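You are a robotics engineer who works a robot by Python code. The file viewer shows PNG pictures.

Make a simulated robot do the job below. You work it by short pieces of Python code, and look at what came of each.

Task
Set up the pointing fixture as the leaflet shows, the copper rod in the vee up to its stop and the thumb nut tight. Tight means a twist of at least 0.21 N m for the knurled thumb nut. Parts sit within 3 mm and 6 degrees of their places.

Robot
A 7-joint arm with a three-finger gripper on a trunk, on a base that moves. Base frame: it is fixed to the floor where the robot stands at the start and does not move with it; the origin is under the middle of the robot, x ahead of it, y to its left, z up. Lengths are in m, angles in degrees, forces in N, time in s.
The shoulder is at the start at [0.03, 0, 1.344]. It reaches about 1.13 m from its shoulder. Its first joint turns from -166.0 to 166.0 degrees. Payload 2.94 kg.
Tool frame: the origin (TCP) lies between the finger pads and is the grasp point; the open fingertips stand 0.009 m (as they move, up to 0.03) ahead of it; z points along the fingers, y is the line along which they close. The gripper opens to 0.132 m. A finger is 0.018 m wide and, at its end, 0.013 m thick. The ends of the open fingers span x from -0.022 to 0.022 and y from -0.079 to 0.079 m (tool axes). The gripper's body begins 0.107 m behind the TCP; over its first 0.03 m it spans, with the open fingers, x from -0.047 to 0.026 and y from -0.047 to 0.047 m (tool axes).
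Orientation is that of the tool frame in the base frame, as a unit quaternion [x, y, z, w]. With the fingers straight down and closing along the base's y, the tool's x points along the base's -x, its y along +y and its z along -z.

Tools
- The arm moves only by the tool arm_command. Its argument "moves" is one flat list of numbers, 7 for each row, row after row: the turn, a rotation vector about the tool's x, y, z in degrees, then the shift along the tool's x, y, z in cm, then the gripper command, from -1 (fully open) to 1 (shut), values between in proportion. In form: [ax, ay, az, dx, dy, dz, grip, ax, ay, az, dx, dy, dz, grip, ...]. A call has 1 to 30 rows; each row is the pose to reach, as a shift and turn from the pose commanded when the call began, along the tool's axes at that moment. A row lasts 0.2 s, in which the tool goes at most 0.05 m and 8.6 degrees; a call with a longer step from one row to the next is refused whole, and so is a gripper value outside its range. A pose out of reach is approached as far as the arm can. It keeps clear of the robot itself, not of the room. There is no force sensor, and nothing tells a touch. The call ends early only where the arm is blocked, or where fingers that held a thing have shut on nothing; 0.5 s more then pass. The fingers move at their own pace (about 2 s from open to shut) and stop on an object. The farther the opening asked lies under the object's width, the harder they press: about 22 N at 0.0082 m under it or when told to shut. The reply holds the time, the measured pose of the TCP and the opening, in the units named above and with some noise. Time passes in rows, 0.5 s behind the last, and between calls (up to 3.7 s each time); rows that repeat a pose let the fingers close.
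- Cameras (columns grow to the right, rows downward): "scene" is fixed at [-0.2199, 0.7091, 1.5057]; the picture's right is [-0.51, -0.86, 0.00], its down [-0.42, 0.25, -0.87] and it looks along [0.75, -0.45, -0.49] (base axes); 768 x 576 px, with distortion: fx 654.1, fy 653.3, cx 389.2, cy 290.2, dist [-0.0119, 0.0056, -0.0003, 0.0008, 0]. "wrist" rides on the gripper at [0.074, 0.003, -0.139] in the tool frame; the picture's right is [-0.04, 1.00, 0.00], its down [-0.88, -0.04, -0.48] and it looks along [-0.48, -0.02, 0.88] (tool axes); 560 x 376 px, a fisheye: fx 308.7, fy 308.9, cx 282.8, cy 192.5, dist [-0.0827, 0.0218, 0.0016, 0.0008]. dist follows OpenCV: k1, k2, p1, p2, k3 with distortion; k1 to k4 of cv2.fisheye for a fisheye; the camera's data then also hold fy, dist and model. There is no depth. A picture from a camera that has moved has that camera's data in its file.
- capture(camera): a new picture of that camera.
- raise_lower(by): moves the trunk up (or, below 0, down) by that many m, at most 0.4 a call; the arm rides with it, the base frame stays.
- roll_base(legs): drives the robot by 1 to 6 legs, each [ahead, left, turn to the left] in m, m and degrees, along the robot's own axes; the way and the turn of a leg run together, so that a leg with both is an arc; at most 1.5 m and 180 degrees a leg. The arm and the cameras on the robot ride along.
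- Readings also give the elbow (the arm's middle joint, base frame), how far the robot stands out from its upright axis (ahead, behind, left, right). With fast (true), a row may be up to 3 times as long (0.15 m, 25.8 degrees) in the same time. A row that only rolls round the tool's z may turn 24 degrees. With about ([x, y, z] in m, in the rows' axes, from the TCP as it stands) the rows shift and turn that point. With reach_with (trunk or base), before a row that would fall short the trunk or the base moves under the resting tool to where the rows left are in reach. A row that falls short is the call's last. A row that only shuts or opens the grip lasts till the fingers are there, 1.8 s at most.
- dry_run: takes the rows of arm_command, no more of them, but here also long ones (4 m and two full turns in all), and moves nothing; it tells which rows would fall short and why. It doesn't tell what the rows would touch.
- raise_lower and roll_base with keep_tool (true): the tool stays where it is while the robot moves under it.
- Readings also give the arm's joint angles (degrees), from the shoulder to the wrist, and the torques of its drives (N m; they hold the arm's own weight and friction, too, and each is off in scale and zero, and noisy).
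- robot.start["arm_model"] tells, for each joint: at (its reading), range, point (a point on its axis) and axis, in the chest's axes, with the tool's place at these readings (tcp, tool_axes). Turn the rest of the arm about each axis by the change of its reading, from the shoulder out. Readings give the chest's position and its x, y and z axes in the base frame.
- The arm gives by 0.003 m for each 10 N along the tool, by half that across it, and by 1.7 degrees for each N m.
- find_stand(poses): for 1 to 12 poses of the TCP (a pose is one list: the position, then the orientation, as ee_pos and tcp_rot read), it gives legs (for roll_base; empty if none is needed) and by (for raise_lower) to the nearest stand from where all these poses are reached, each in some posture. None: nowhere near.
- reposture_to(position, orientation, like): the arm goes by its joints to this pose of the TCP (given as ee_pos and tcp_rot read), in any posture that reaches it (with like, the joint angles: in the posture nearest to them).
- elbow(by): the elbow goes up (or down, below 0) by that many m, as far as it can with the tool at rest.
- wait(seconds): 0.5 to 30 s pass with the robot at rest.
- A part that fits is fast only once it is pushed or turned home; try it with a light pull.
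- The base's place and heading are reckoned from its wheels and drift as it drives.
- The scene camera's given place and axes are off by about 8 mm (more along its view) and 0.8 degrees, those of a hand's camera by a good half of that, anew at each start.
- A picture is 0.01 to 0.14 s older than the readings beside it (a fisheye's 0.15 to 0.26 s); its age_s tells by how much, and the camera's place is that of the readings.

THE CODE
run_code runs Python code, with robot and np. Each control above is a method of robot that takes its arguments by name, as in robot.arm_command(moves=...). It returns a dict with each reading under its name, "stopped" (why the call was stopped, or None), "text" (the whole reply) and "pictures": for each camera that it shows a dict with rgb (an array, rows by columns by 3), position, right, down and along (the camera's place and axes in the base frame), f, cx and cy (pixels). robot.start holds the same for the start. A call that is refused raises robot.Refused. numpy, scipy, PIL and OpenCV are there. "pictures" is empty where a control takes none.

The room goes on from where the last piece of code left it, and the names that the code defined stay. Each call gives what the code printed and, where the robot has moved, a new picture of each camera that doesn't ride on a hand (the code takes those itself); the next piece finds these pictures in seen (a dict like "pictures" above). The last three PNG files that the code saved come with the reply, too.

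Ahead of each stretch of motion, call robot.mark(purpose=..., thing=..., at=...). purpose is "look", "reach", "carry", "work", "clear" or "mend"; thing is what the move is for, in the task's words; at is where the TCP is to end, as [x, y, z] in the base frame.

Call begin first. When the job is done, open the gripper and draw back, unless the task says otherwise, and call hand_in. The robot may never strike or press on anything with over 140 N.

Request:
begin()

```text
The code runs in /workdir/runs/start0.
time: 0.0
ee_pos: [0.4526, -0.286, 1.1528]
tcp_rot: [0.0, 1.0, 0.001, -0.001]
gripper_width: 0.1319
joint angles: [34.3, 11.6, 24.9, 104.1, 0.1, 39.2, -34.4]
joint torques: [3.17, -21.42, -18.89, -9.09, -0.28, -0.51, -0.22]
elbow: [0.2055, -0.1186, 1.7192]
trunk travel left (down, up): [-0.407, 0.133]
robot x, y, heading: [-0.0021, 0.0005, 0.1]
stands out: [0.519, 0.27, 0.271, 0.374]
chest position: [0.0049, -0.0005, 1.3429]
chest axes: [[1.0, 0.0, -0.0037], [0.0, 1.0, 0.0012], [0.0037, -0.0012, 1.0]]
at 0 s; pictures: scene
```

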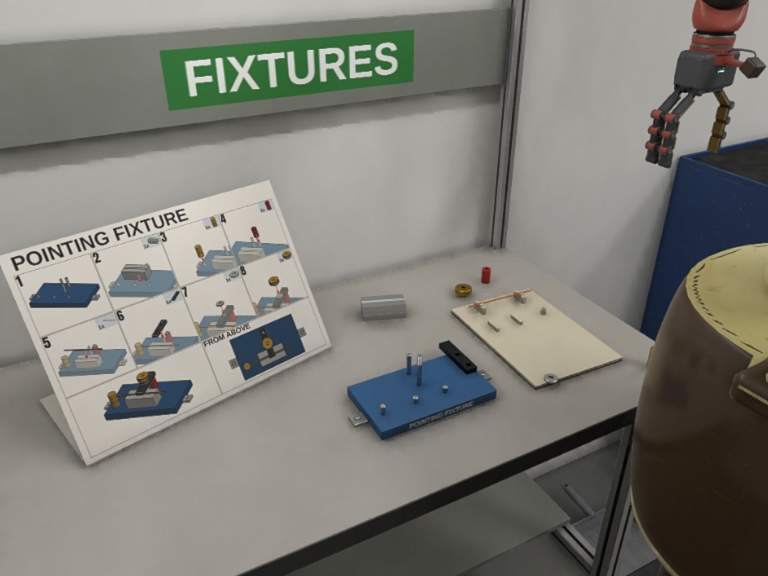

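```python
import cv2, numpy as np
from PIL import Image
print(robot.start.keys())
print({k:v for k,v in robot.start.items() if k not in('pictures',)})
s=robot.capture(camera='scene'); w=robot.capture(camera='wrist')
S=s['pictures']['scene']; W=w['pictures']['wrist']
print({k:v for k,v in S.items() if k!='rgb'}); print({k:v for k,v in W.items() if k!='rgb'})
def crop(p,box,sc,name):
    im=Image.fromarray(p['rgb'] if isinstance(p,dict) else p).crop(box); im=im.resize((im.width*sc,im.height*sc),Image.LANCZOS); im.save(name)
crop(S,(0,170,340,470),4,'a.png'); crop(S,(330,240,640,450),4,'b.png'); crop(W,(0,0,560,376),2,'c.png')
```

```text
dict_keys(['stopped', 'text', 'time', 'ee_pos', 'tcp_rot', 'gripper_width', 'joint angles', 'joint torques', 'elbow', 'trunk travel left (down, up)', 'robot x, y, heading', 'stands out', 'chest position', 'chest axes', 'pictures', 'arm_model'])
{'stopped': None, 'text': 'time: 0.0\nee_pos: [0.4526, -0.286, 1.1528]\ntcp_rot: [0.0, 1.0, 0.001, -0.001]\ngripper_width: 0.1319\njoint angles: [34.3, 11.6, 24.9, 104.1, 0.1, 39.2, -34.4]\njoint torques: [3.17, -21.42, -18.89, -9.09, -0.28, -0.51, -0.22]\nelbow: [0.2055, -0.1186, 1.7192]\ntrunk travel left (down, up): [-0.407, 0.133]\nrobot x, y, heading: [-0.0021, 0.0005, 0.1]\nstands out: [0.519, 0.27, 0.271, 0.374]\nchest position: [0.0049, -0.0005, 1.3429]\nchest axes: [[1.0, 0.0, -0.0037], [0.0, 1.0, 0.0012], [0.0037, -0.0012, 1.0]]', 'time': 0.0, 'ee_pos': [0.4526, -0.286, 1.1528], 'tcp_rot': [0.0, 1.0, 0.001, -0.001], 'gripper_width': 0.1319, 'joint angles': [34.3, 11.6, 24.9, 104.1, 0.1, 39.2, -34.4], 'joint torques': [3.17, -21.42, -18.89, -9.09, -0.28, -0.51, -0.22], 'elbow': [0.2055, -0.1186, 1.7192], 'trunk travel left (down, up)': [-0.407, 0.133], 'robot x, y, heading': [-0.0021, 0.0005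, 0.1], 'stands out': [0.519, 0.27, 0.271, 0.374], 'chest position': [0.0049, -0.0005, 1.3429], 'chest axes': [[1.0, 0.0, -0.0037], [0.0, 1.0, 0.0012], [0.0037, -0.0012, 1.0]], 'arm_model': {'at': [34.27, 11.58, 24.93, 104.13, 0.11, 39.22, -34.35], 'range': [[-164.0, 164.0], [-84.0, 118.0], [-26.0, 95.0], [2.0, 147.0], [-164.0, 164.0], [-115.0, 115.0], [-172.0, 172.0]], 'point': [[0.0257, 0.0014, -0.1768], [0.0251, 0.0016, 0.0012], [0.0614, -0.0234, 0.2204], [0.1984, -0.1169, 0.376], [0.2944, -0.1823, 0.3006], [0.4423, -0.2828, 0.0842], [0.4428, -0.2829, 0.0142]], 'axis': [[0.0037, -0.0012, -1.0], [0.563, 0.8264, 0.0011], [0.563, 0.8264, 0.0011], [0.563, 0.8264, 0.0011], [0.5269, -0.3579, -0.7709], [0.5643, 0.8256, 0.0023], [0.0063, -0.0015, -1.0]], 'slides': [False, False, False, False, False, False, False], 'tcp': [0.444, -0.2832, -0.1838], 'tool_axes': [[-1.0, 0.0, -0.0063], [0.0, 1.0, -0.0015], [0.0063, -0.0015, -1.0]]}}
{'position': array([-0.2199,  0.7091,  1.5057]), 'right': array([-0.5111, -0.8595,  0.    ]), 'down': array([-0.4205,  0.2501, -0.8721]), 'along': array([ 0.7496, -0.4458, -0.4892]), 'f': 654.1, 'cx': 389.2, 'cy': 290.2, 'fy': 653.3, 'dist': array([-0.0119,  0.0056, -0.0003,  0.0008,  0.    ]), 'model': 'radial', 'age_s': 0.091}
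{'position': array([ 0.3778, -0.2832,  1.2925]), 'right': array([0.0424, 0.9991, 0.0013]), 'down': array([ 0.879 , -0.038 ,  0.4754]), 'along': array([ 0.4749, -0.0191, -0.8798]), 'f': 308.7, 'cx': 282.8, 'cy': 192.5, 'fy': 308.9, 'dist': array([-0.0827,  0.0218,  0.0016,  0.0008]), 'model': 'fisheye', 'age_s': 0.206}
at 0 s; pictures: a.png, b.png, c.png
```

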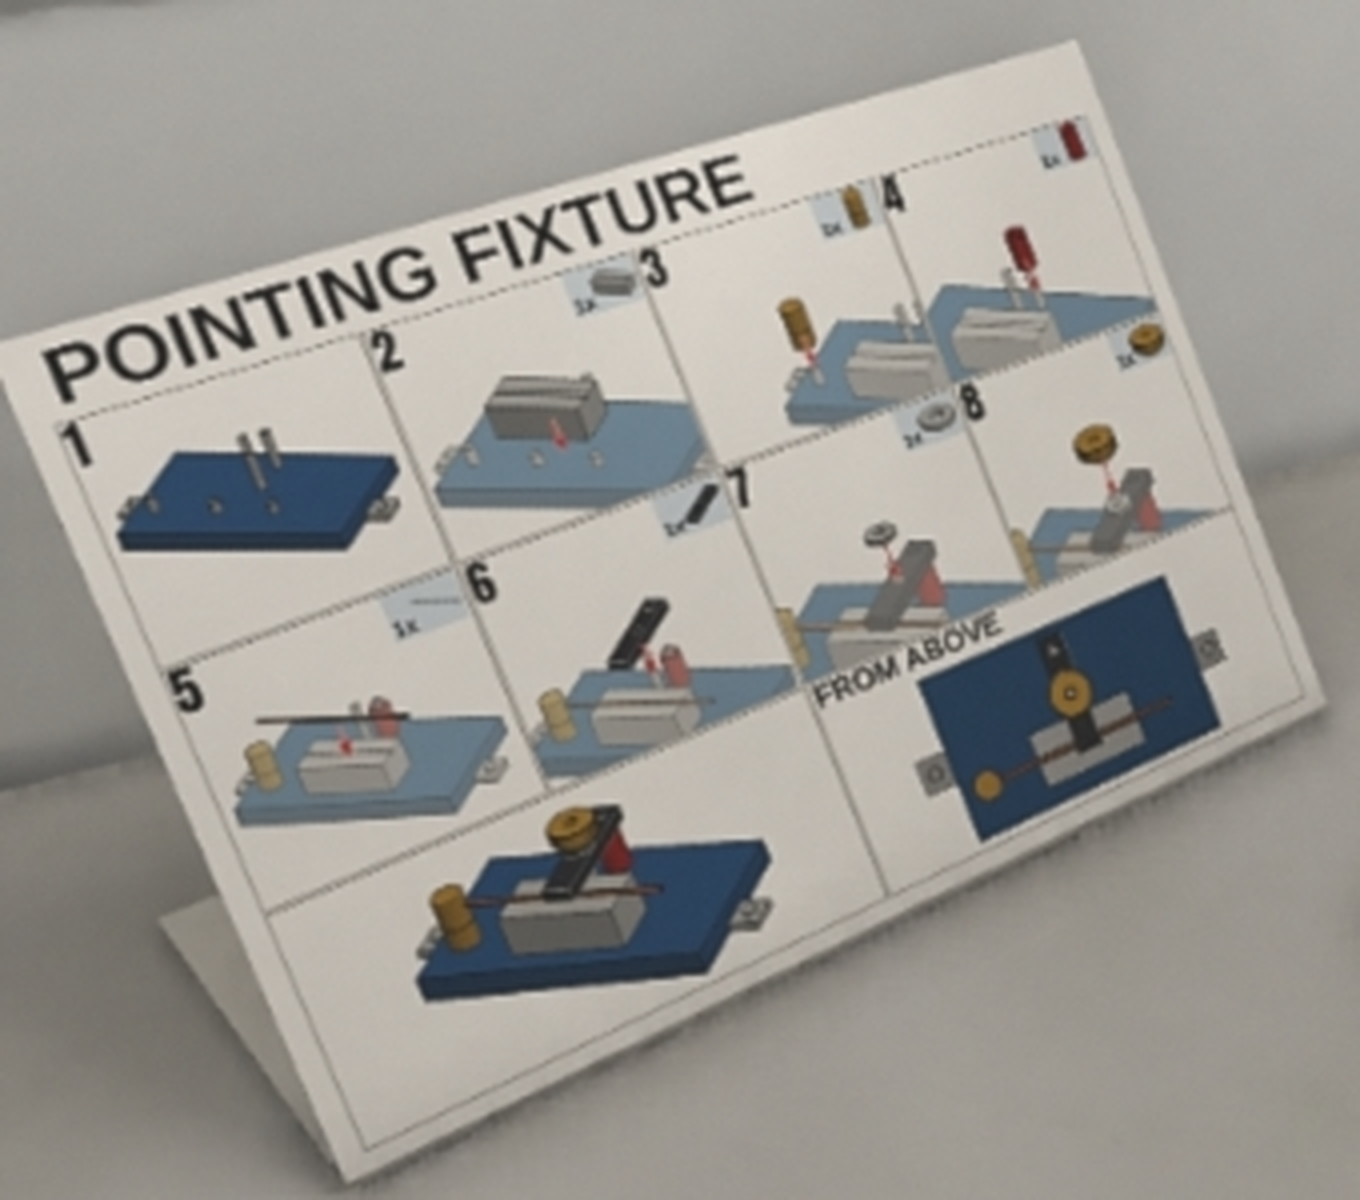

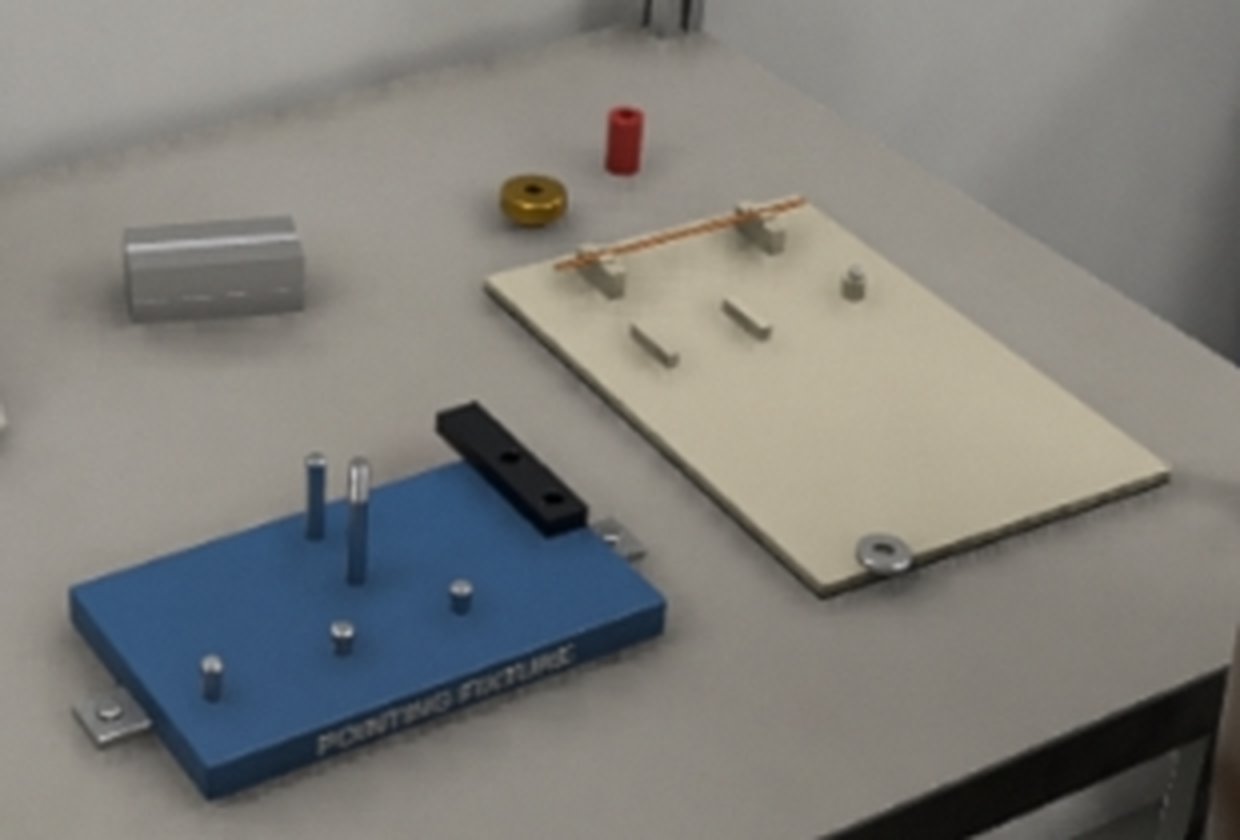

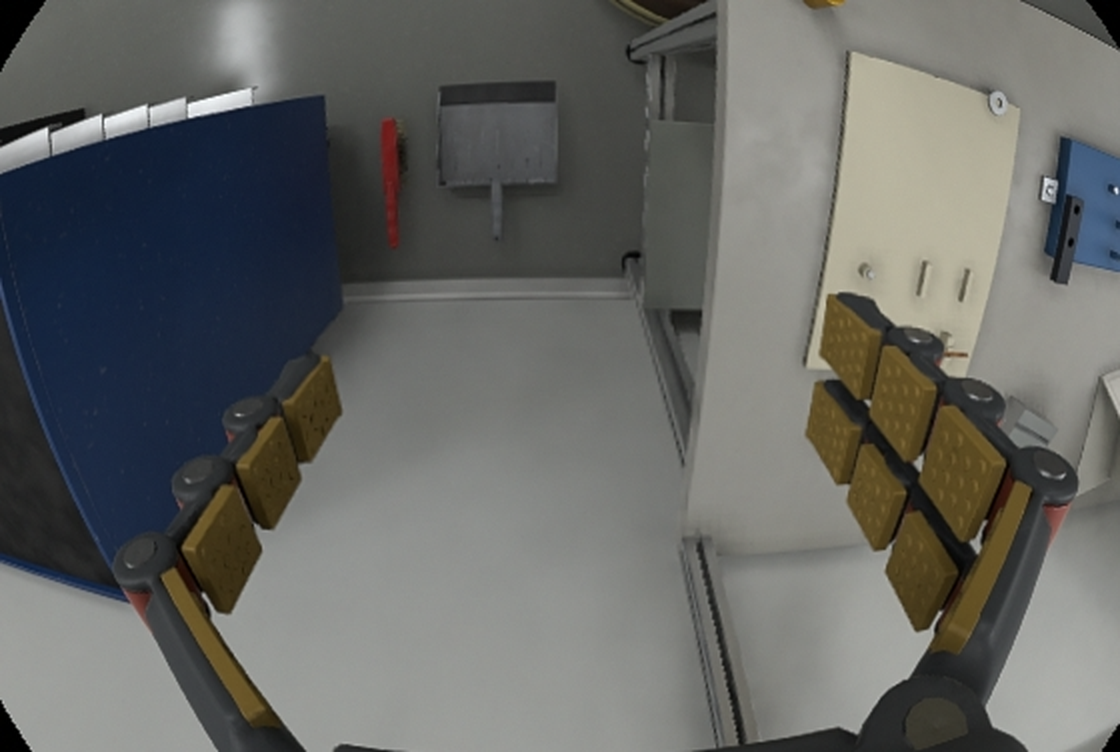

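```python
from scipy.spatial.transform import Rotation as R
def avg(cam,n=8):
    ps=[robot.capture(camera=cam)['pictures'][cam] for _ in range(n)]
    p=dict(ps[-1]); p['rgb']=np.clip(np.mean([q['rgb'].astype(float) for q in ps],0)+.5,0,255).astype(np.uint8)
    for k in('position','right','down','along'): p[k]=np.mean([q[k] for q in ps],0)
    return p
def Kof(p): return np.array([[p['f'],0,p['cx']],[0,p['fy'],p['cy']],[0,0,1.]])
def Rof(p):
    M=np.array([p['right'],p['down'],p['along']]).T
    u,_,vt=np.linalg.svd(M); return u@vt
def ray(p,uv):
    pt=np.array(uv,float).reshape(-1,1,2)
    if p['model']=='fisheye': n=cv2.fisheye.undistortPoints(pt,Kof(p),np.array(p['dist'],float))
    else: n=cv2.undistortPoints(pt,Kof(p),np.array(p['dist'],float))
    d=np.c_[n.reshape(-1,2),np.ones(len(n))]@Rof(p).T
    d/=np.linalg.norm(d,axis=1,keepdims=True)
    return d[0] if np.ndim(uv)==1 else d
def proj(p,X):
    X=np.array(X,float); c=(X.reshape(-1,3)-p['position'])@Rof(p)
    if p['model']=='fisheye': uv=cv2.fisheye.projectPoints(c.reshape(-1,1,3),np.zeros(3),np.zeros(3),Kof(p),np.array(p['dist'],float))[0]
    else: uv=cv2.projectPoints(c.reshape(-1,1,3),np.zeros(3),np.zeros(3),Kof(p),np.array(p['dist'],float))[0]
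    uv=uv.reshape(-1,2); return uv[0] if X.ndim==1 else uv
def onz(p,uv,z):
    d=ray(p,uv); t=(z-p['position'][2])/d[...,2]; return p['position']+d*np.array(t)[...,None]
def tri(obs):
    A=np.zeros((3,3));b=np.zeros(3)
    for p,uv in obs:
        d=ray(p,uv);M=np.eye(3)-np.outer(d,d);A+=M;b+=M@p['position']
    X=np.linalg.solve(A,b); return X,[np.round(proj(p,X)-uv,1) for p,uv in obs]
t0=robot.capture(camera='scene'); print(t0['text'])
S0=avg('scene',12); W0=avg('wrist',8)
print(robot.capture(camera='scene')['text'])
np.set_printoptions(precision=4,suppress=True)
def sb(u,v): return (330+(u+.5)/4-.5,240+(v+.5)/4-.5)
for n,a,b in [('washer',sb(884,551),(997/2,102/2)),('board c near-left',sb(824,588),(1019/2,108/2)),('board near-right',sb(1169,471),(851/2,51/2)),('board far right',sb(810,200),(808/2,366/2)),('hole strap1',sb(553,498),(1075/2,209/2)),('hole strap2',sb(510,457),(1071/2,242/2)),('peg',sb(853,270),(870/2,273/2)),('plate corner',sb(665,602),(1071/2,139/2))]:
    print(n,tri([(S0,a),(W0,b)]))
crop(S0,(0,170,340,470),4,'a.png'); crop(S0,(560,290,700,430),7,'b.png'); crop(W0,(380,0,560,160),6,'c.png')
```

```text
taken
taken
washer (array([0.3586, 0.0673, 0.8836]), [array([2. , 1.3]), array([1., 2.])])
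board c near-left (array([0.3578, 0.099 , 0.8789]), [array([1.7, 1.1]), array([0.8, 1.6])])
board near-right (array([ 0.3433, -0.0765,  0.8799]), [array([2. , 0.9]), array([1.2, 2.1])])
board far right (array([ 0.5916, -0.0984,  0.8829]), [array([0.5, 0.5]), array([0.4, 0.9])])
hole strap1 (array([0.4356, 0.1721, 0.8991]), [array([1.9, 1.8]), array([0.9, 2. ])])
hole strap2 (array([0.4663, 0.1714, 0.9004]), [array([1.5, 1.6]), array([0.8, 1.7])])
peg (array([ 0.5126, -0.0564,  0.8938]), [array([2.2, 1.9]), array([1.5, 3.1])])
plate corner (array([0.3723, 0.1661, 0.8884]), [array([1.9, 1.5]), array([0.9, 1.8])])
at 0 s; pictures: a.png, b.png, c.png
```

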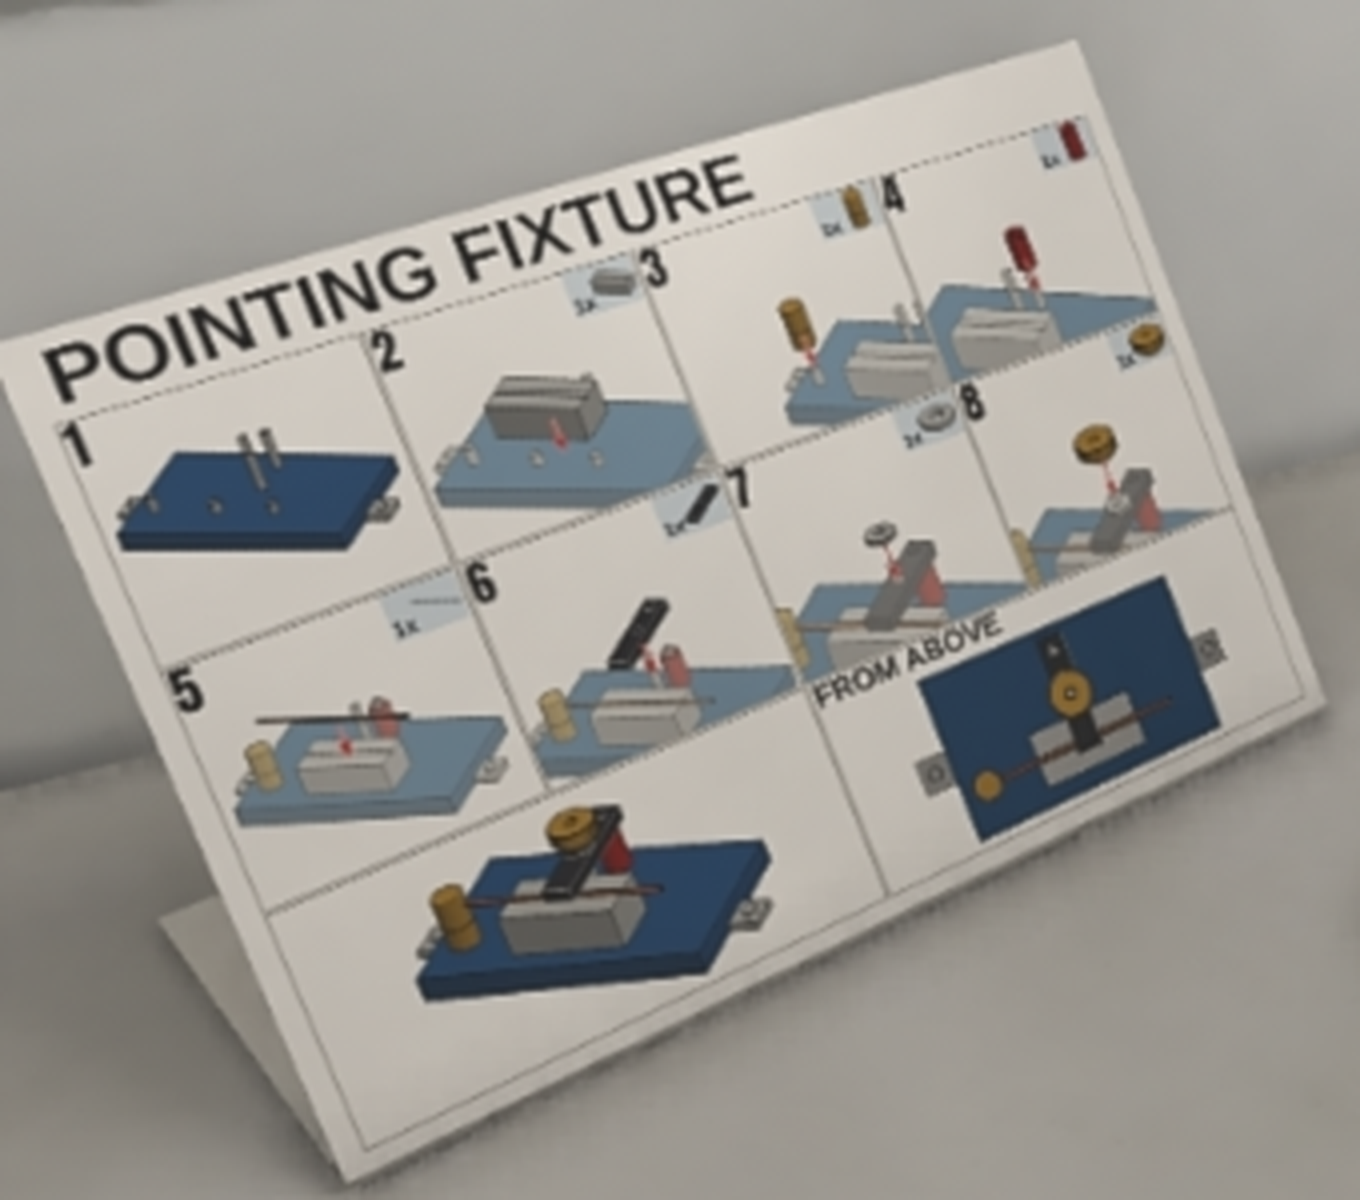

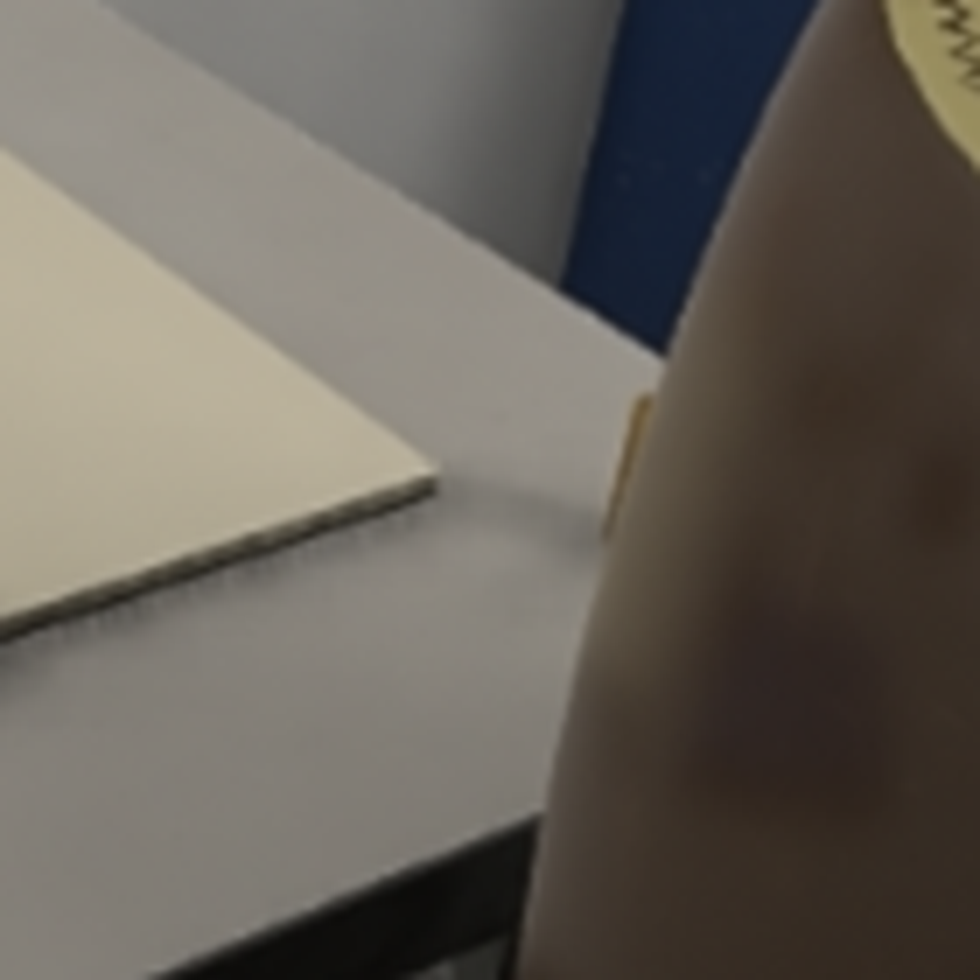

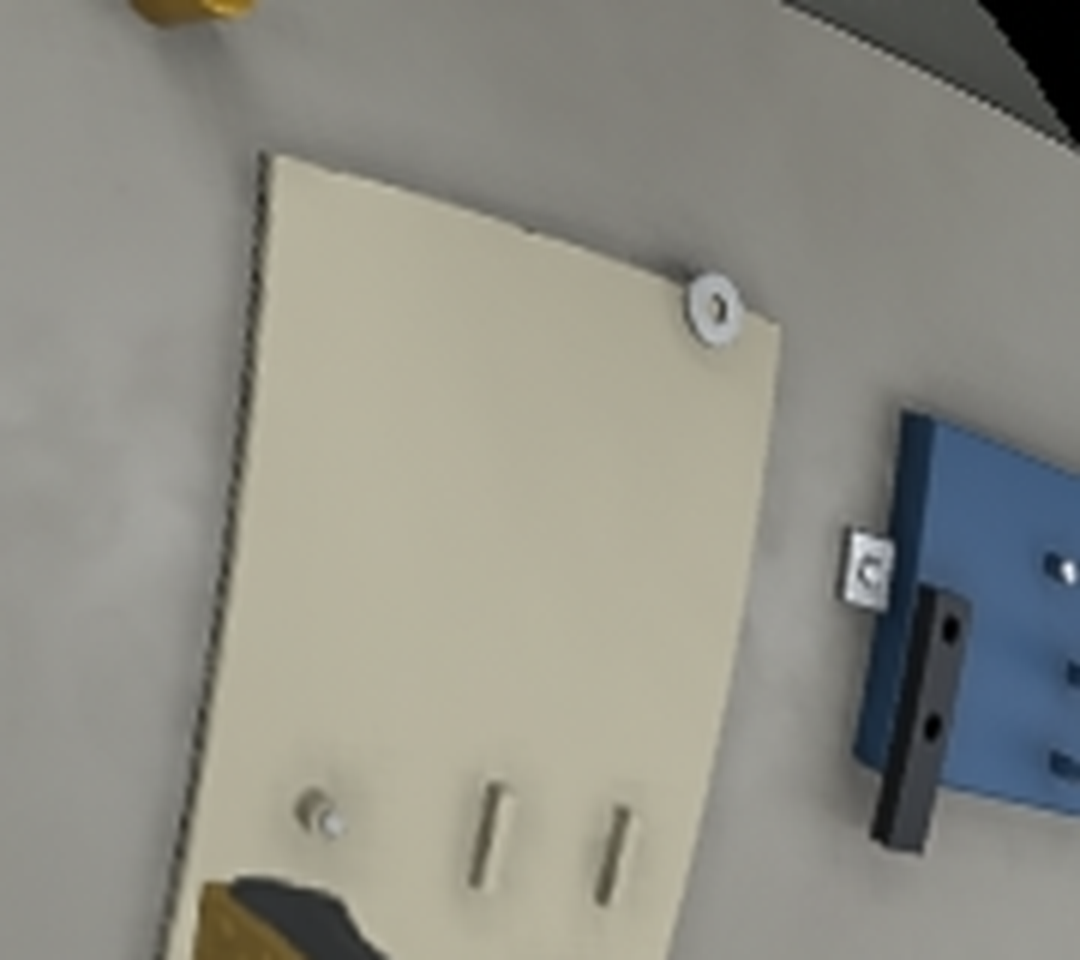

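```python
ZT=0.873
for n,uv,z in [('vee bl',sb(131,320),ZT),('vee br',sb(302,309),ZT),('nut',sb(533,212),ZT),('red',sb(623,168),ZT),('rodL',sb(557,267),ZT+.02),('rodR',sb(805,202),ZT+.02),('stop',(652,365),ZT),('pinS',sb(213,697),.889),('pin1',sb(343,650),.889),('pin2',sb(461,609),.889),('stud',sb(357,581),.889),('post',sb(315,536),.889),('plFL',sb(208,770),.889),('plBL',sb(71,591),.889),('leafL',(88,464),ZT),('leafR',(330,347),ZT),('tabback',(330,281),ZT),('tabfront',(400,503),ZT),('tabcorner',(505,250),ZT)]:
    print(n,onz(S0,uv,z))
crop(S0,(350,280,420,330),16,'a.png'); crop(W0,(470,170,560,250),12,'b.png'); 
# rectify leaflet
src=np.float32([[-3,257],[269,180],[331,346],[87,465]]); dst=np.float32([[0,0],[1500,0],[1500,1050],[0,1050]])
Image.fromarray(cv2.warpPerspective(S0['rgb'],cv2.getPerspectiveTransform(src,dst),(1500,1050),flags=cv2.INTER_LANCZOS4)).save('c.png')
```

```text
vee bl [0.6799 0.2311 0.873 ]
vee br [0.648  0.1588 0.873 ]
nut [0.6672 0.0132 0.873 ]
red [ 0.6805 -0.0529  0.873 ]
rodL [0.592  0.0563 0.893 ]
rodR [ 0.5804 -0.0825  0.893 ]
stop [ 0.3125 -0.1099  0.873 ]
pinS [0.4161 0.3415 0.889 ]
pin1 [0.4145 0.2869 0.889 ]
pin2 [0.4122 0.2355 0.889 ]
stud [0.4467 0.2598 0.889 ]
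post [0.4792 0.2583 0.889 ]
plFL [0.3834 0.3626 0.889 ]
plBL [0.4971 0.3569 0.889 ]
leafL [0.5455 0.7253 0.873 ]
leafR [0.6303 0.3215 0.873 ]
tabback [0.8437 0.2163 0.873 ]
tabfront [0.274  0.3997 0.873 ]
tabcorner [ 0.7751 -0.1818  0.873 ]
at 0 s; pictures: a.png, b.png, c.png
```

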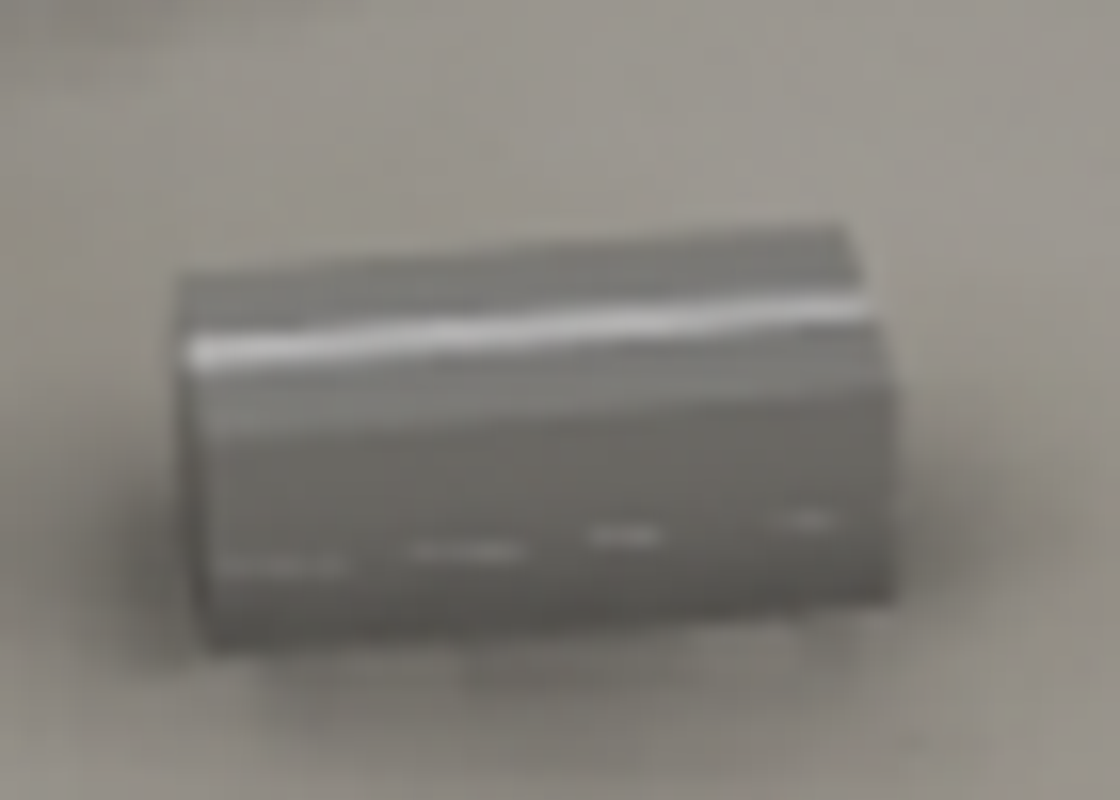

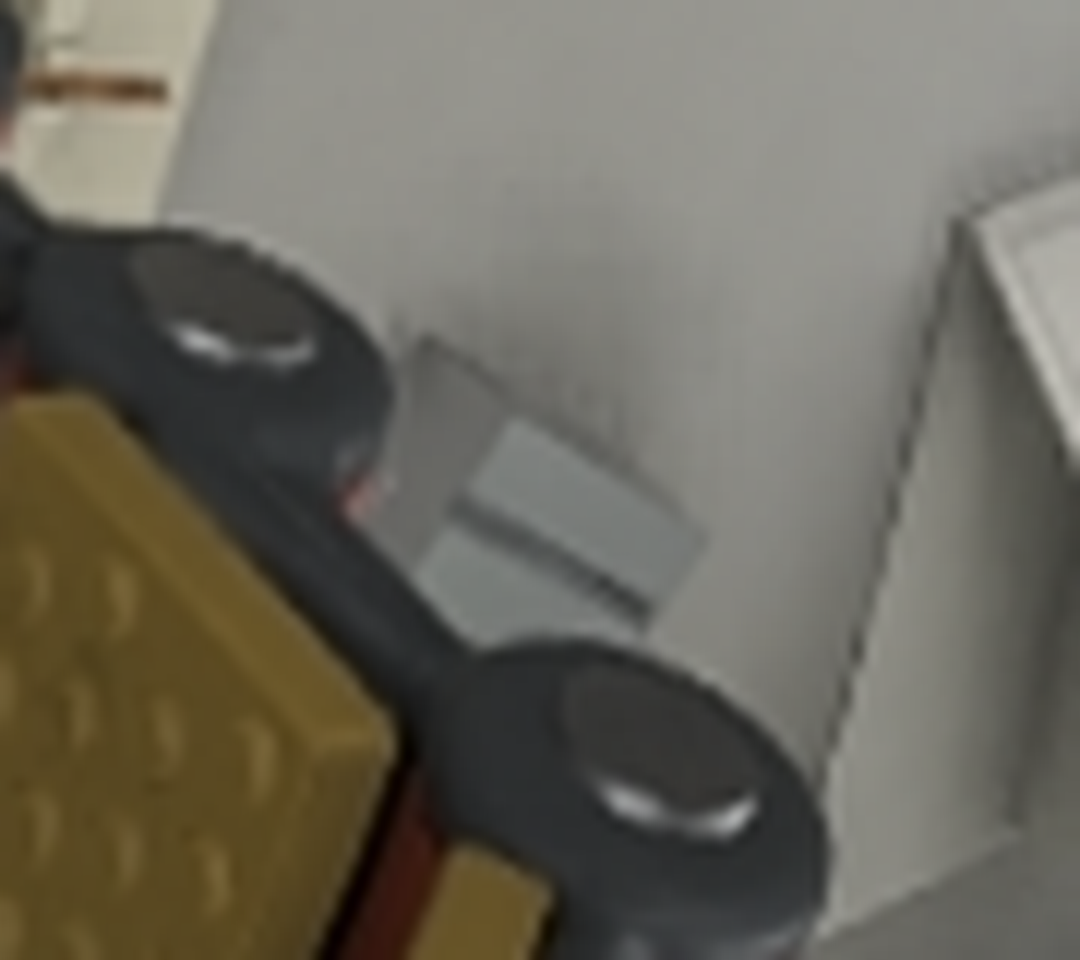

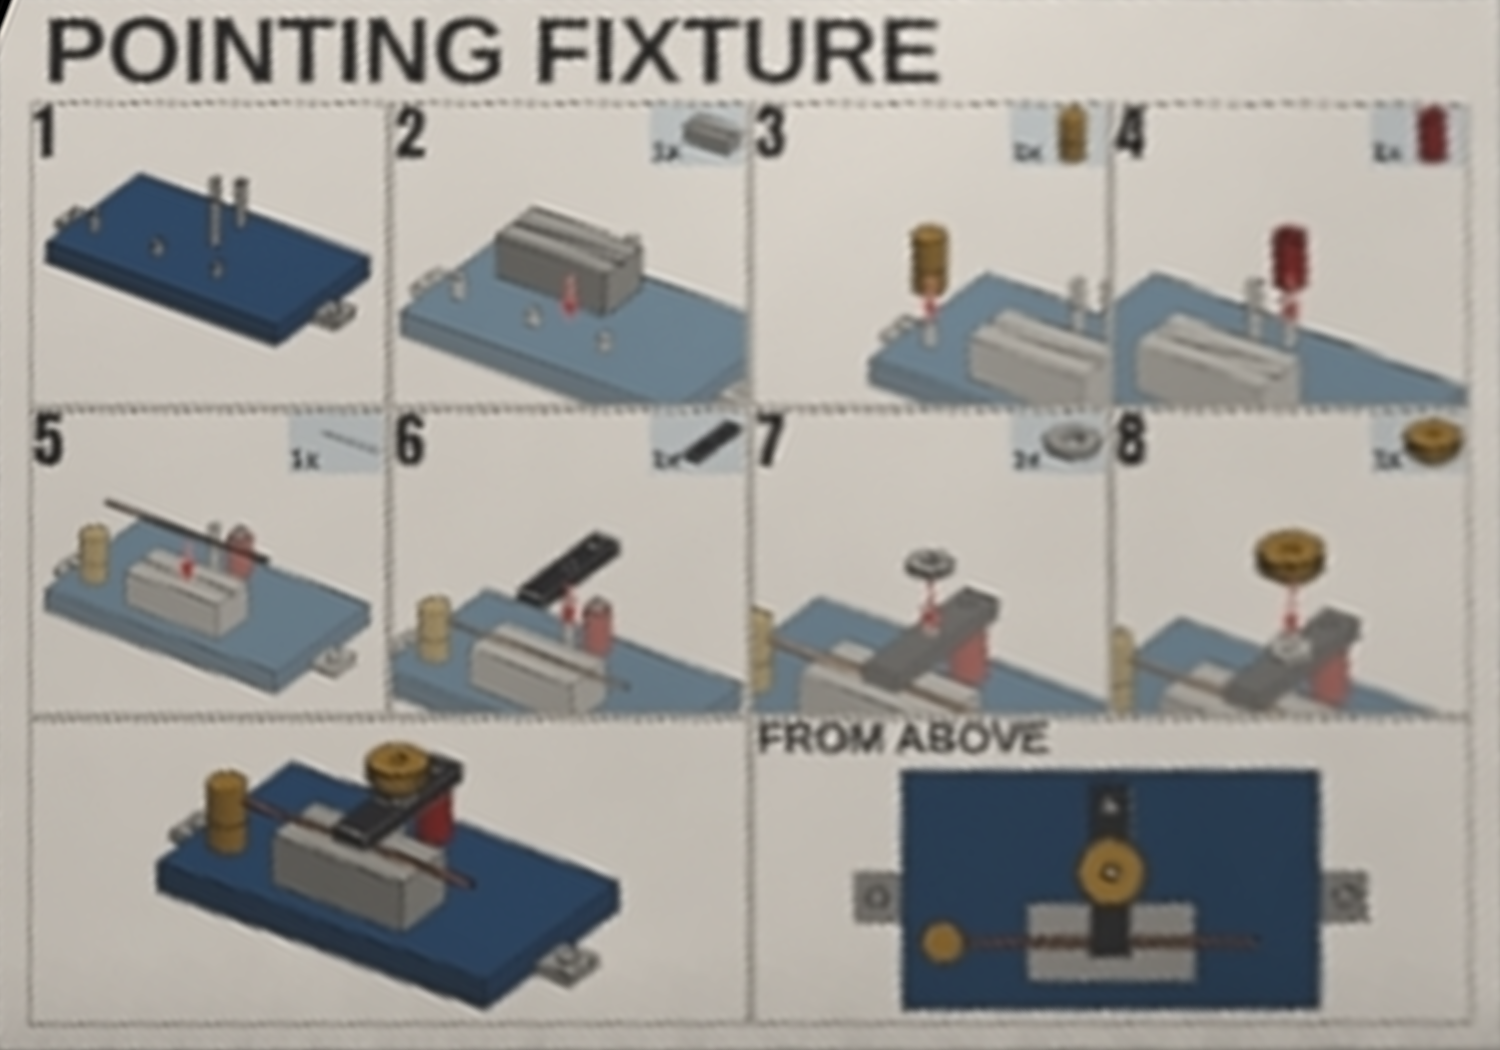

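```python
from scipy.interpolate import CubicSpline, PchipInterpolator
R0=R.from_quat([0,1,0,0])
def ori(yaw,tx=0,ty=0):
    return R.from_euler('z',yaw,degrees=True)*R0*R.from_rotvec([tx,ty,0],degrees=True)
def G(w): return float(np.clip(1-2*w/0.132,-1,1))
cmd={'p':np.array(robot.start['ee_pos'],float),'r':R0,'g':-1.0}
def torows(poses):
    rows=[]
    for p,r,g in poses:
        rows+=list((cmd['r'].inv()*r).as_rotvec(degrees=True))+list(cmd['r'].inv().apply(np.array(p)-cmd['p'])*100)+[float(np.clip(g,-1,1))]
    return [float(x) for x in rows]
for n,p,y in [('vee',(0.68,0.19,0.9),-24),('plate',(0.413,0.26,0.92),-2),('stop',(0.305,-0.115,0.92),0),('stop90',(0.305,-0.115,0.92),90),('stop-90',(0.305,-0.115,0.92),-90),('red',(0.68,-0.055,0.91),0),('rod',(0.586,-0.01,0.91),85),('rod-',(0.586,-0.01,0.91),-95),('rodp',(0.413,0.2,0.94),88),('rodp-',(0.413,0.2,0.94),-92),('strap',(0.47,0.17,0.92),178),('strap-',(0.47,0.17,0.92),-179)]:
    pp=np.array(p)
    d=robot.dry_run(moves=torows([(pp+[0,0,.15],ori(y/2),-1),(pp+[0,0,.1],ori(y),-1),(pp,ori(y),-1)])); print(n,d['text'])
crop(S0,(630,0,768,180),6,'a.png')
```

```text
vee every row is in reach
plate every row is in reach
stop every row is in reach
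stop90 every row is in reach
stop-90 every row is in reach
red every row is in reach
rod every row is in reach
rod- every row is in reach
rodp every row is in reach
rodp- every row is in reach
strap every row is in reach
strap- would fall short: row 2, 3 (row 2: joint 7 at its end (1 is at the shoulder); short by 0.014 m and 24.0 degrees; another posture of the arm reaches the last pose; with reach_with the robot looks for a place from which the rows are in reach)
at 0 s; pictures: scene, a.png
```

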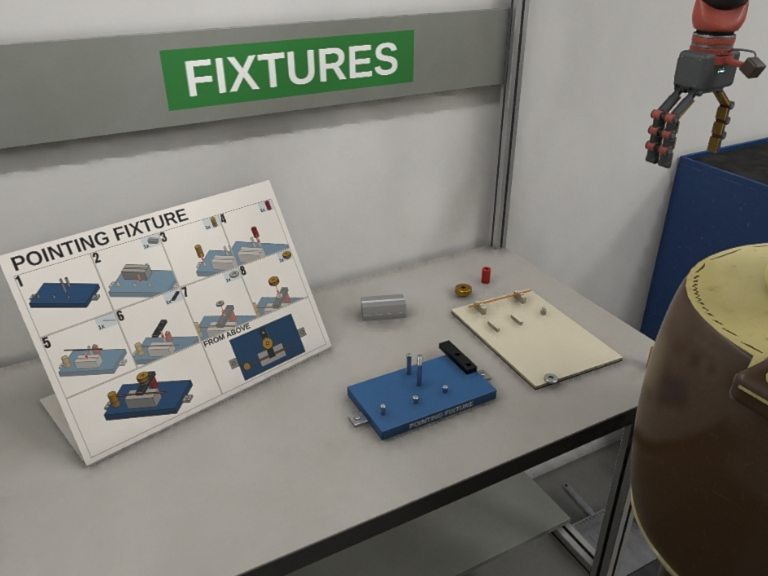

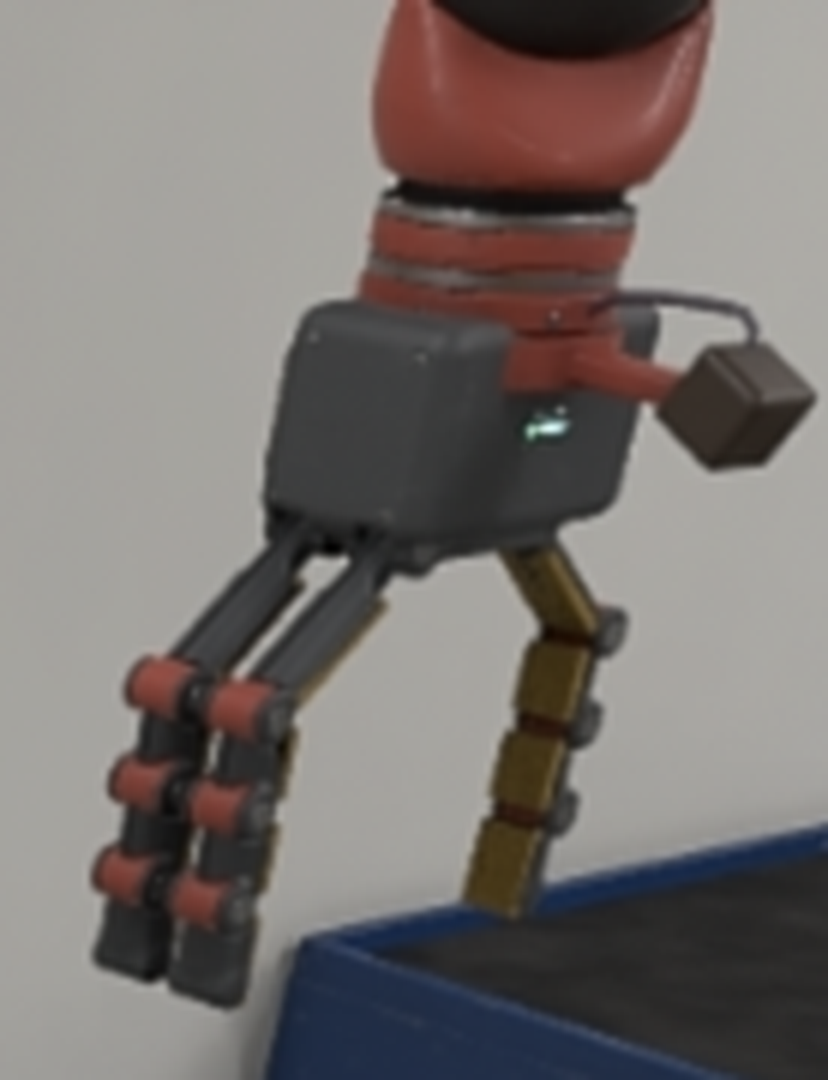

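```python
cmd['yaw']=0.0; cmd['tx']=0.0; cmd['ty']=0.0
LOG=[]; V={}
def state(): return np.r_[cmd['p'],cmd['yaw'],cmd['tx'],cmd['ty'],cmd['g']]
def send(states,**kw):
    poses=[(s[:3],ori(*s[3:6]),s[6]) for s in states]
    r=robot.arm_command(moves=torows(poses),**kw)
    s=states[-1]
    cmd.update(p=np.array(s[:3],float),r=ori(*s[3:6]),yaw=s[3],tx=s[4],ty=s[5],g=float(s[6]))
    LOG.append((state(),{k:v for k,v in r.items() if k!='pictures'}))
    er=(R.from_quat(r['tcp_rot'])*cmd['r'].inv()).as_rotvec(degrees=True)
    print('rows',len(states),'t',r['time'],'stopped',r['stopped'],'pos',r['ee_pos'],'err mm',np.round((np.array(r['ee_pos'])-cmd['p'])*1e3,1),'rot err',np.round(er,2),'w',r['gripper_width'])
    print('  q',r['joint angles'],'tau',r['joint torques'],'chest',r['chest position'])
    return r
def plan(wps,v=0.2,w=35,acc=0.5,nmin=2):
    # wps: dicts with any of p,yaw,tx,ty,g ; smooth path from the commanded state
    pts=[state()]
    for d in wps:
        s=pts[-1].copy()
        if 'p' in d: s[:3]=d['p']
        if 'dp' in d: s[:3]+=d['dp']
        for i,k in enumerate(('yaw','tx','ty','g')):
            if k in d: s[3+i]=d[k]
        pts.append(s)
    pts=np.array(pts)
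    def cost(a): 
        d=np.diff(a,axis=0); return np.maximum(np.maximum(np.linalg.norm(d[:,:3],axis=1)/v,np.linalg.norm(d[:,3:6],axis=1)/w),1e-7)
    u=np.r_[0,np.cumsum(np.sqrt(cost(pts)))]
    uu=np.linspace(0,u[-1],600); P=PchipInterpolator(u,pts,axis=0)(uu)
    c=np.r_[0,np.cumsum(cost(P))]; T=c[-1]
    ta=min(acc,np.sqrt(T*acc)); TT=T+acc if T>acc else 2*ta
    n=max(nmin,int(np.ceil(TT/0.2)))
    t=np.linspace(0,TT,2001); sp=np.minimum(1,np.minimum(t,TT-t)/ta); s=np.cumsum(sp); s=s/s[-1]*T
    sk=np.interp(np.arange(1,n+1)/n*TT,t,s)
    out=np.array([np.interp(sk,c,P[:,i]) for i in range(7)]).T; out[-1]=pts[-1]
    return list(out)
def go(wps,**kw):
    st=plan(wps,**kw); assert len(st)<=30,len(st)
    return send(st)
def look(name,n=8):
    V[name]={'W':avg('wrist',n),'S':avg('scene',n),'state':state(),'r':LOG[-1][1] if LOG else None}
    return V[name]['W'],V[name]['S']
V['0']={'W':W0,'S':S0,'state':state(),'r':robot.start}
robot.mark(purpose='reach',thing='vee block',at=[0.68,0.188,0.905])
r=go([dict(p=[0.465,0.06,1.11],yaw=-4,g=G(0.108))],v=0.22)
W,S=look('1'); crop(W,(0,0,560,376),3,'a.png')
print(robot.capture(camera='wrist').keys())
print(np.std([robot.capture(camera='wrist')['pictures']['wrist']['position'] for _ in range(6)],0))
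```

```text
rows 11 t 3.6 stopped None pos [0.4627, 0.0608, 1.1122] err mm [-2.3  0.8  2.2] rot err [-0.   -0.11 -0.36] w 0.1072
  q [-7.8, 5.9, 30.7, 113.4, 0.2, 29.6, 11.7] tau [3.26, -17.3, -17.41, -7.27, -0.25, -0.58, -0.3] chest [0.0055, 0.001, 1.3427]
dict_keys(['stopped', 'text', 'taken', 'pictures'])
[0. 0. 0.]
at 4 s; pictures: scene, a.png
```

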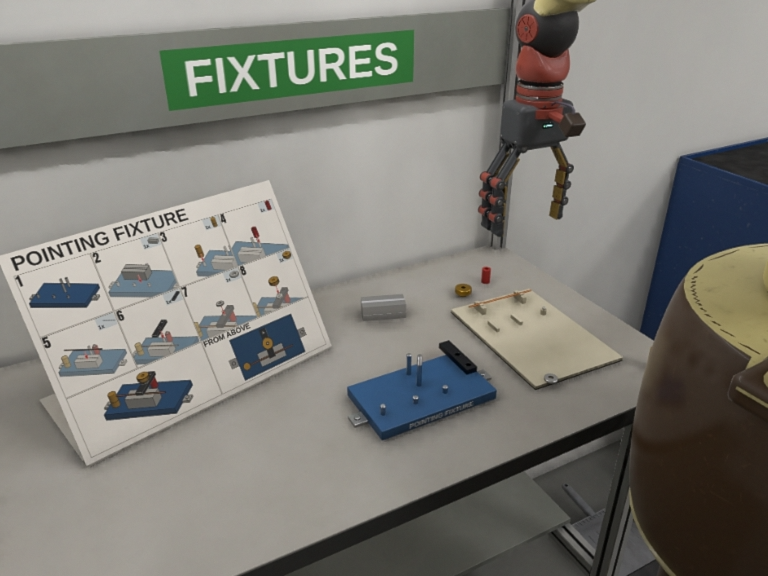

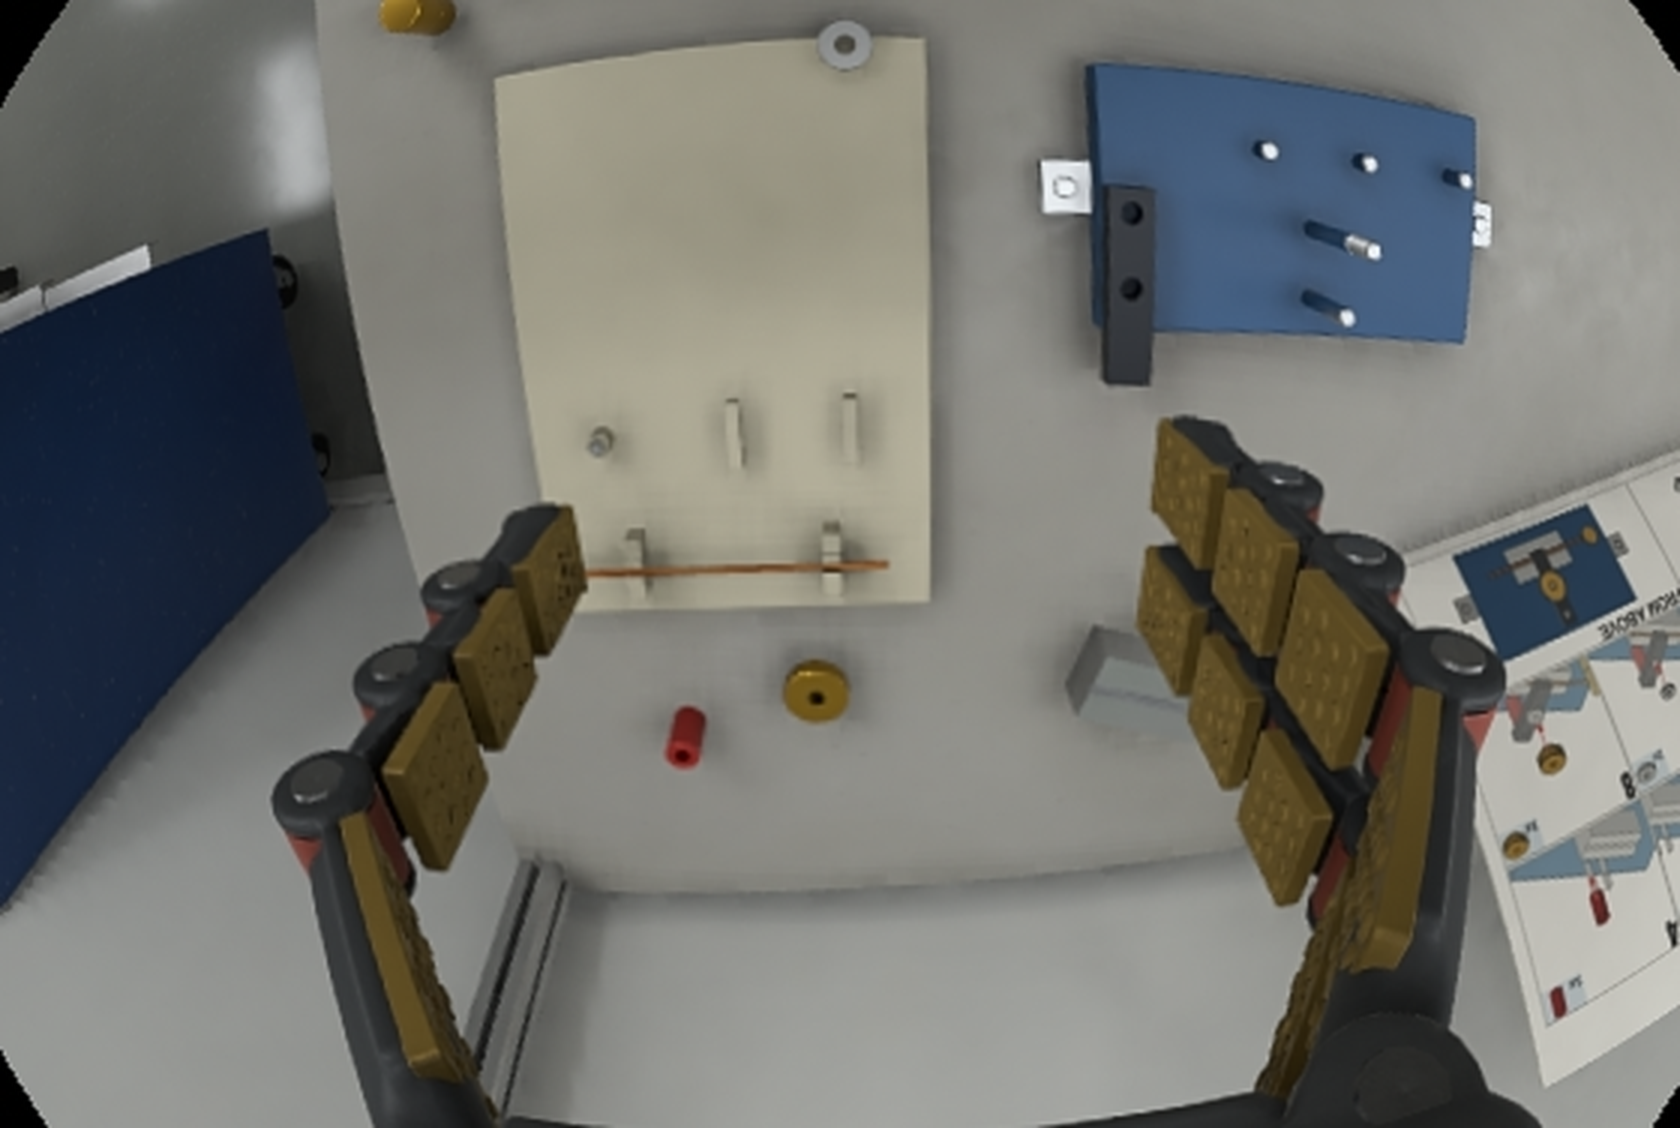

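```python
for k in V:
    r=V[k]['r']; Rt=R.from_quat(r['tcp_rot']); Wk=V[k]['W']
    print(Rt.inv().apply(Wk['position']-r['ee_pos']), (Rt.inv()*R.from_matrix(Rof(Wk))).as_rotvec(degrees=True))
def u3(u,v,sc=3,o=(0,0)): return (o[0]+(u+.5)/sc-.5,o[1]+(v+.5)/sc-.5)
W1=V['1']['W']
for n,a,b in [('washer',sb(884,551),u3(845,45)),('bNL',sb(824,588),u3(924,39)),('bNR',sb(1169,471),u3(496,79)),('bFL',sb(486,281),u3(930,601)),('h1',sb(553,498),u3(1132,212)),('h2',sb(510,457),u3(1131,289)),('nut',sb(533,188),u3(817,698)),('red',sb(626,114),u3(682,755)),('vee',sb(302,309),u3(1098,626)),('plFR',sb(665,602),u3(1096,65)),('plFL',sb(208,770),u3(1475,118)),('plBL',sb(71,591),u3(1464,343))]:
    print(n,tri([(S0,a),(W1,b)]))
crop(W1,(335,10,505,135),8,'a.png'); crop(S0,(340,330,510,445),8,'b.png')
```

```text
[ 0.0751  0.0031 -0.1395] [-21.9605 -22.9709  90.3308]
[ 0.0738  0.001  -0.1389] [-21.9781 -22.7752  90.2239]
washer (array([0.3564, 0.0715, 0.8889]), [array([1.3, 0.1]), array([1.4, 1. ])])
bNL (array([0.3561, 0.1021, 0.8831]), [array([1.2, 0.2]), array([1.2, 0.9])])
bNR (array([ 0.341 , -0.0697,  0.8859]), [array([ 0.9, -0.2]), array([1. , 0.4])])
bFL (array([0.6063, 0.082 , 0.8838]), [array([1.5, 1. ]), array([1.5, 1.9])])
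h1 (array([0.4321, 0.1749, 0.9041]), [array([2. , 0.9]), array([2. , 2.1])])
h2 (array([0.4636, 0.1728, 0.9037]), [array([1.8, 1. ]), array([1.9, 2.1])])
nut (array([0.6469, 0.0251, 0.8965]), [array([2. , 1.3]), array([1.9, 2.5])])
red (array([ 0.6633, -0.0427,  0.9115]), [array([2. , 1.2]), array([2. , 2.4])])
vee (array([0.6343, 0.1639, 0.8787]), [array([1.7, 1.5]), array([1.5, 2.3])])
plFR (array([0.3707, 0.1682, 0.8923]), [array([1.7, 0.5]), array([1.6, 1.5])])
plFL (array([0.3786, 0.3627, 0.8907]), [array([1.7, 1.1]), array([1.3, 1.6])])
plBL (array([0.4917, 0.3574, 0.8905]), [array([1.3, 1.2]), array([1. , 1.5])])
at 4 s; pictures: a.png, b.png
```

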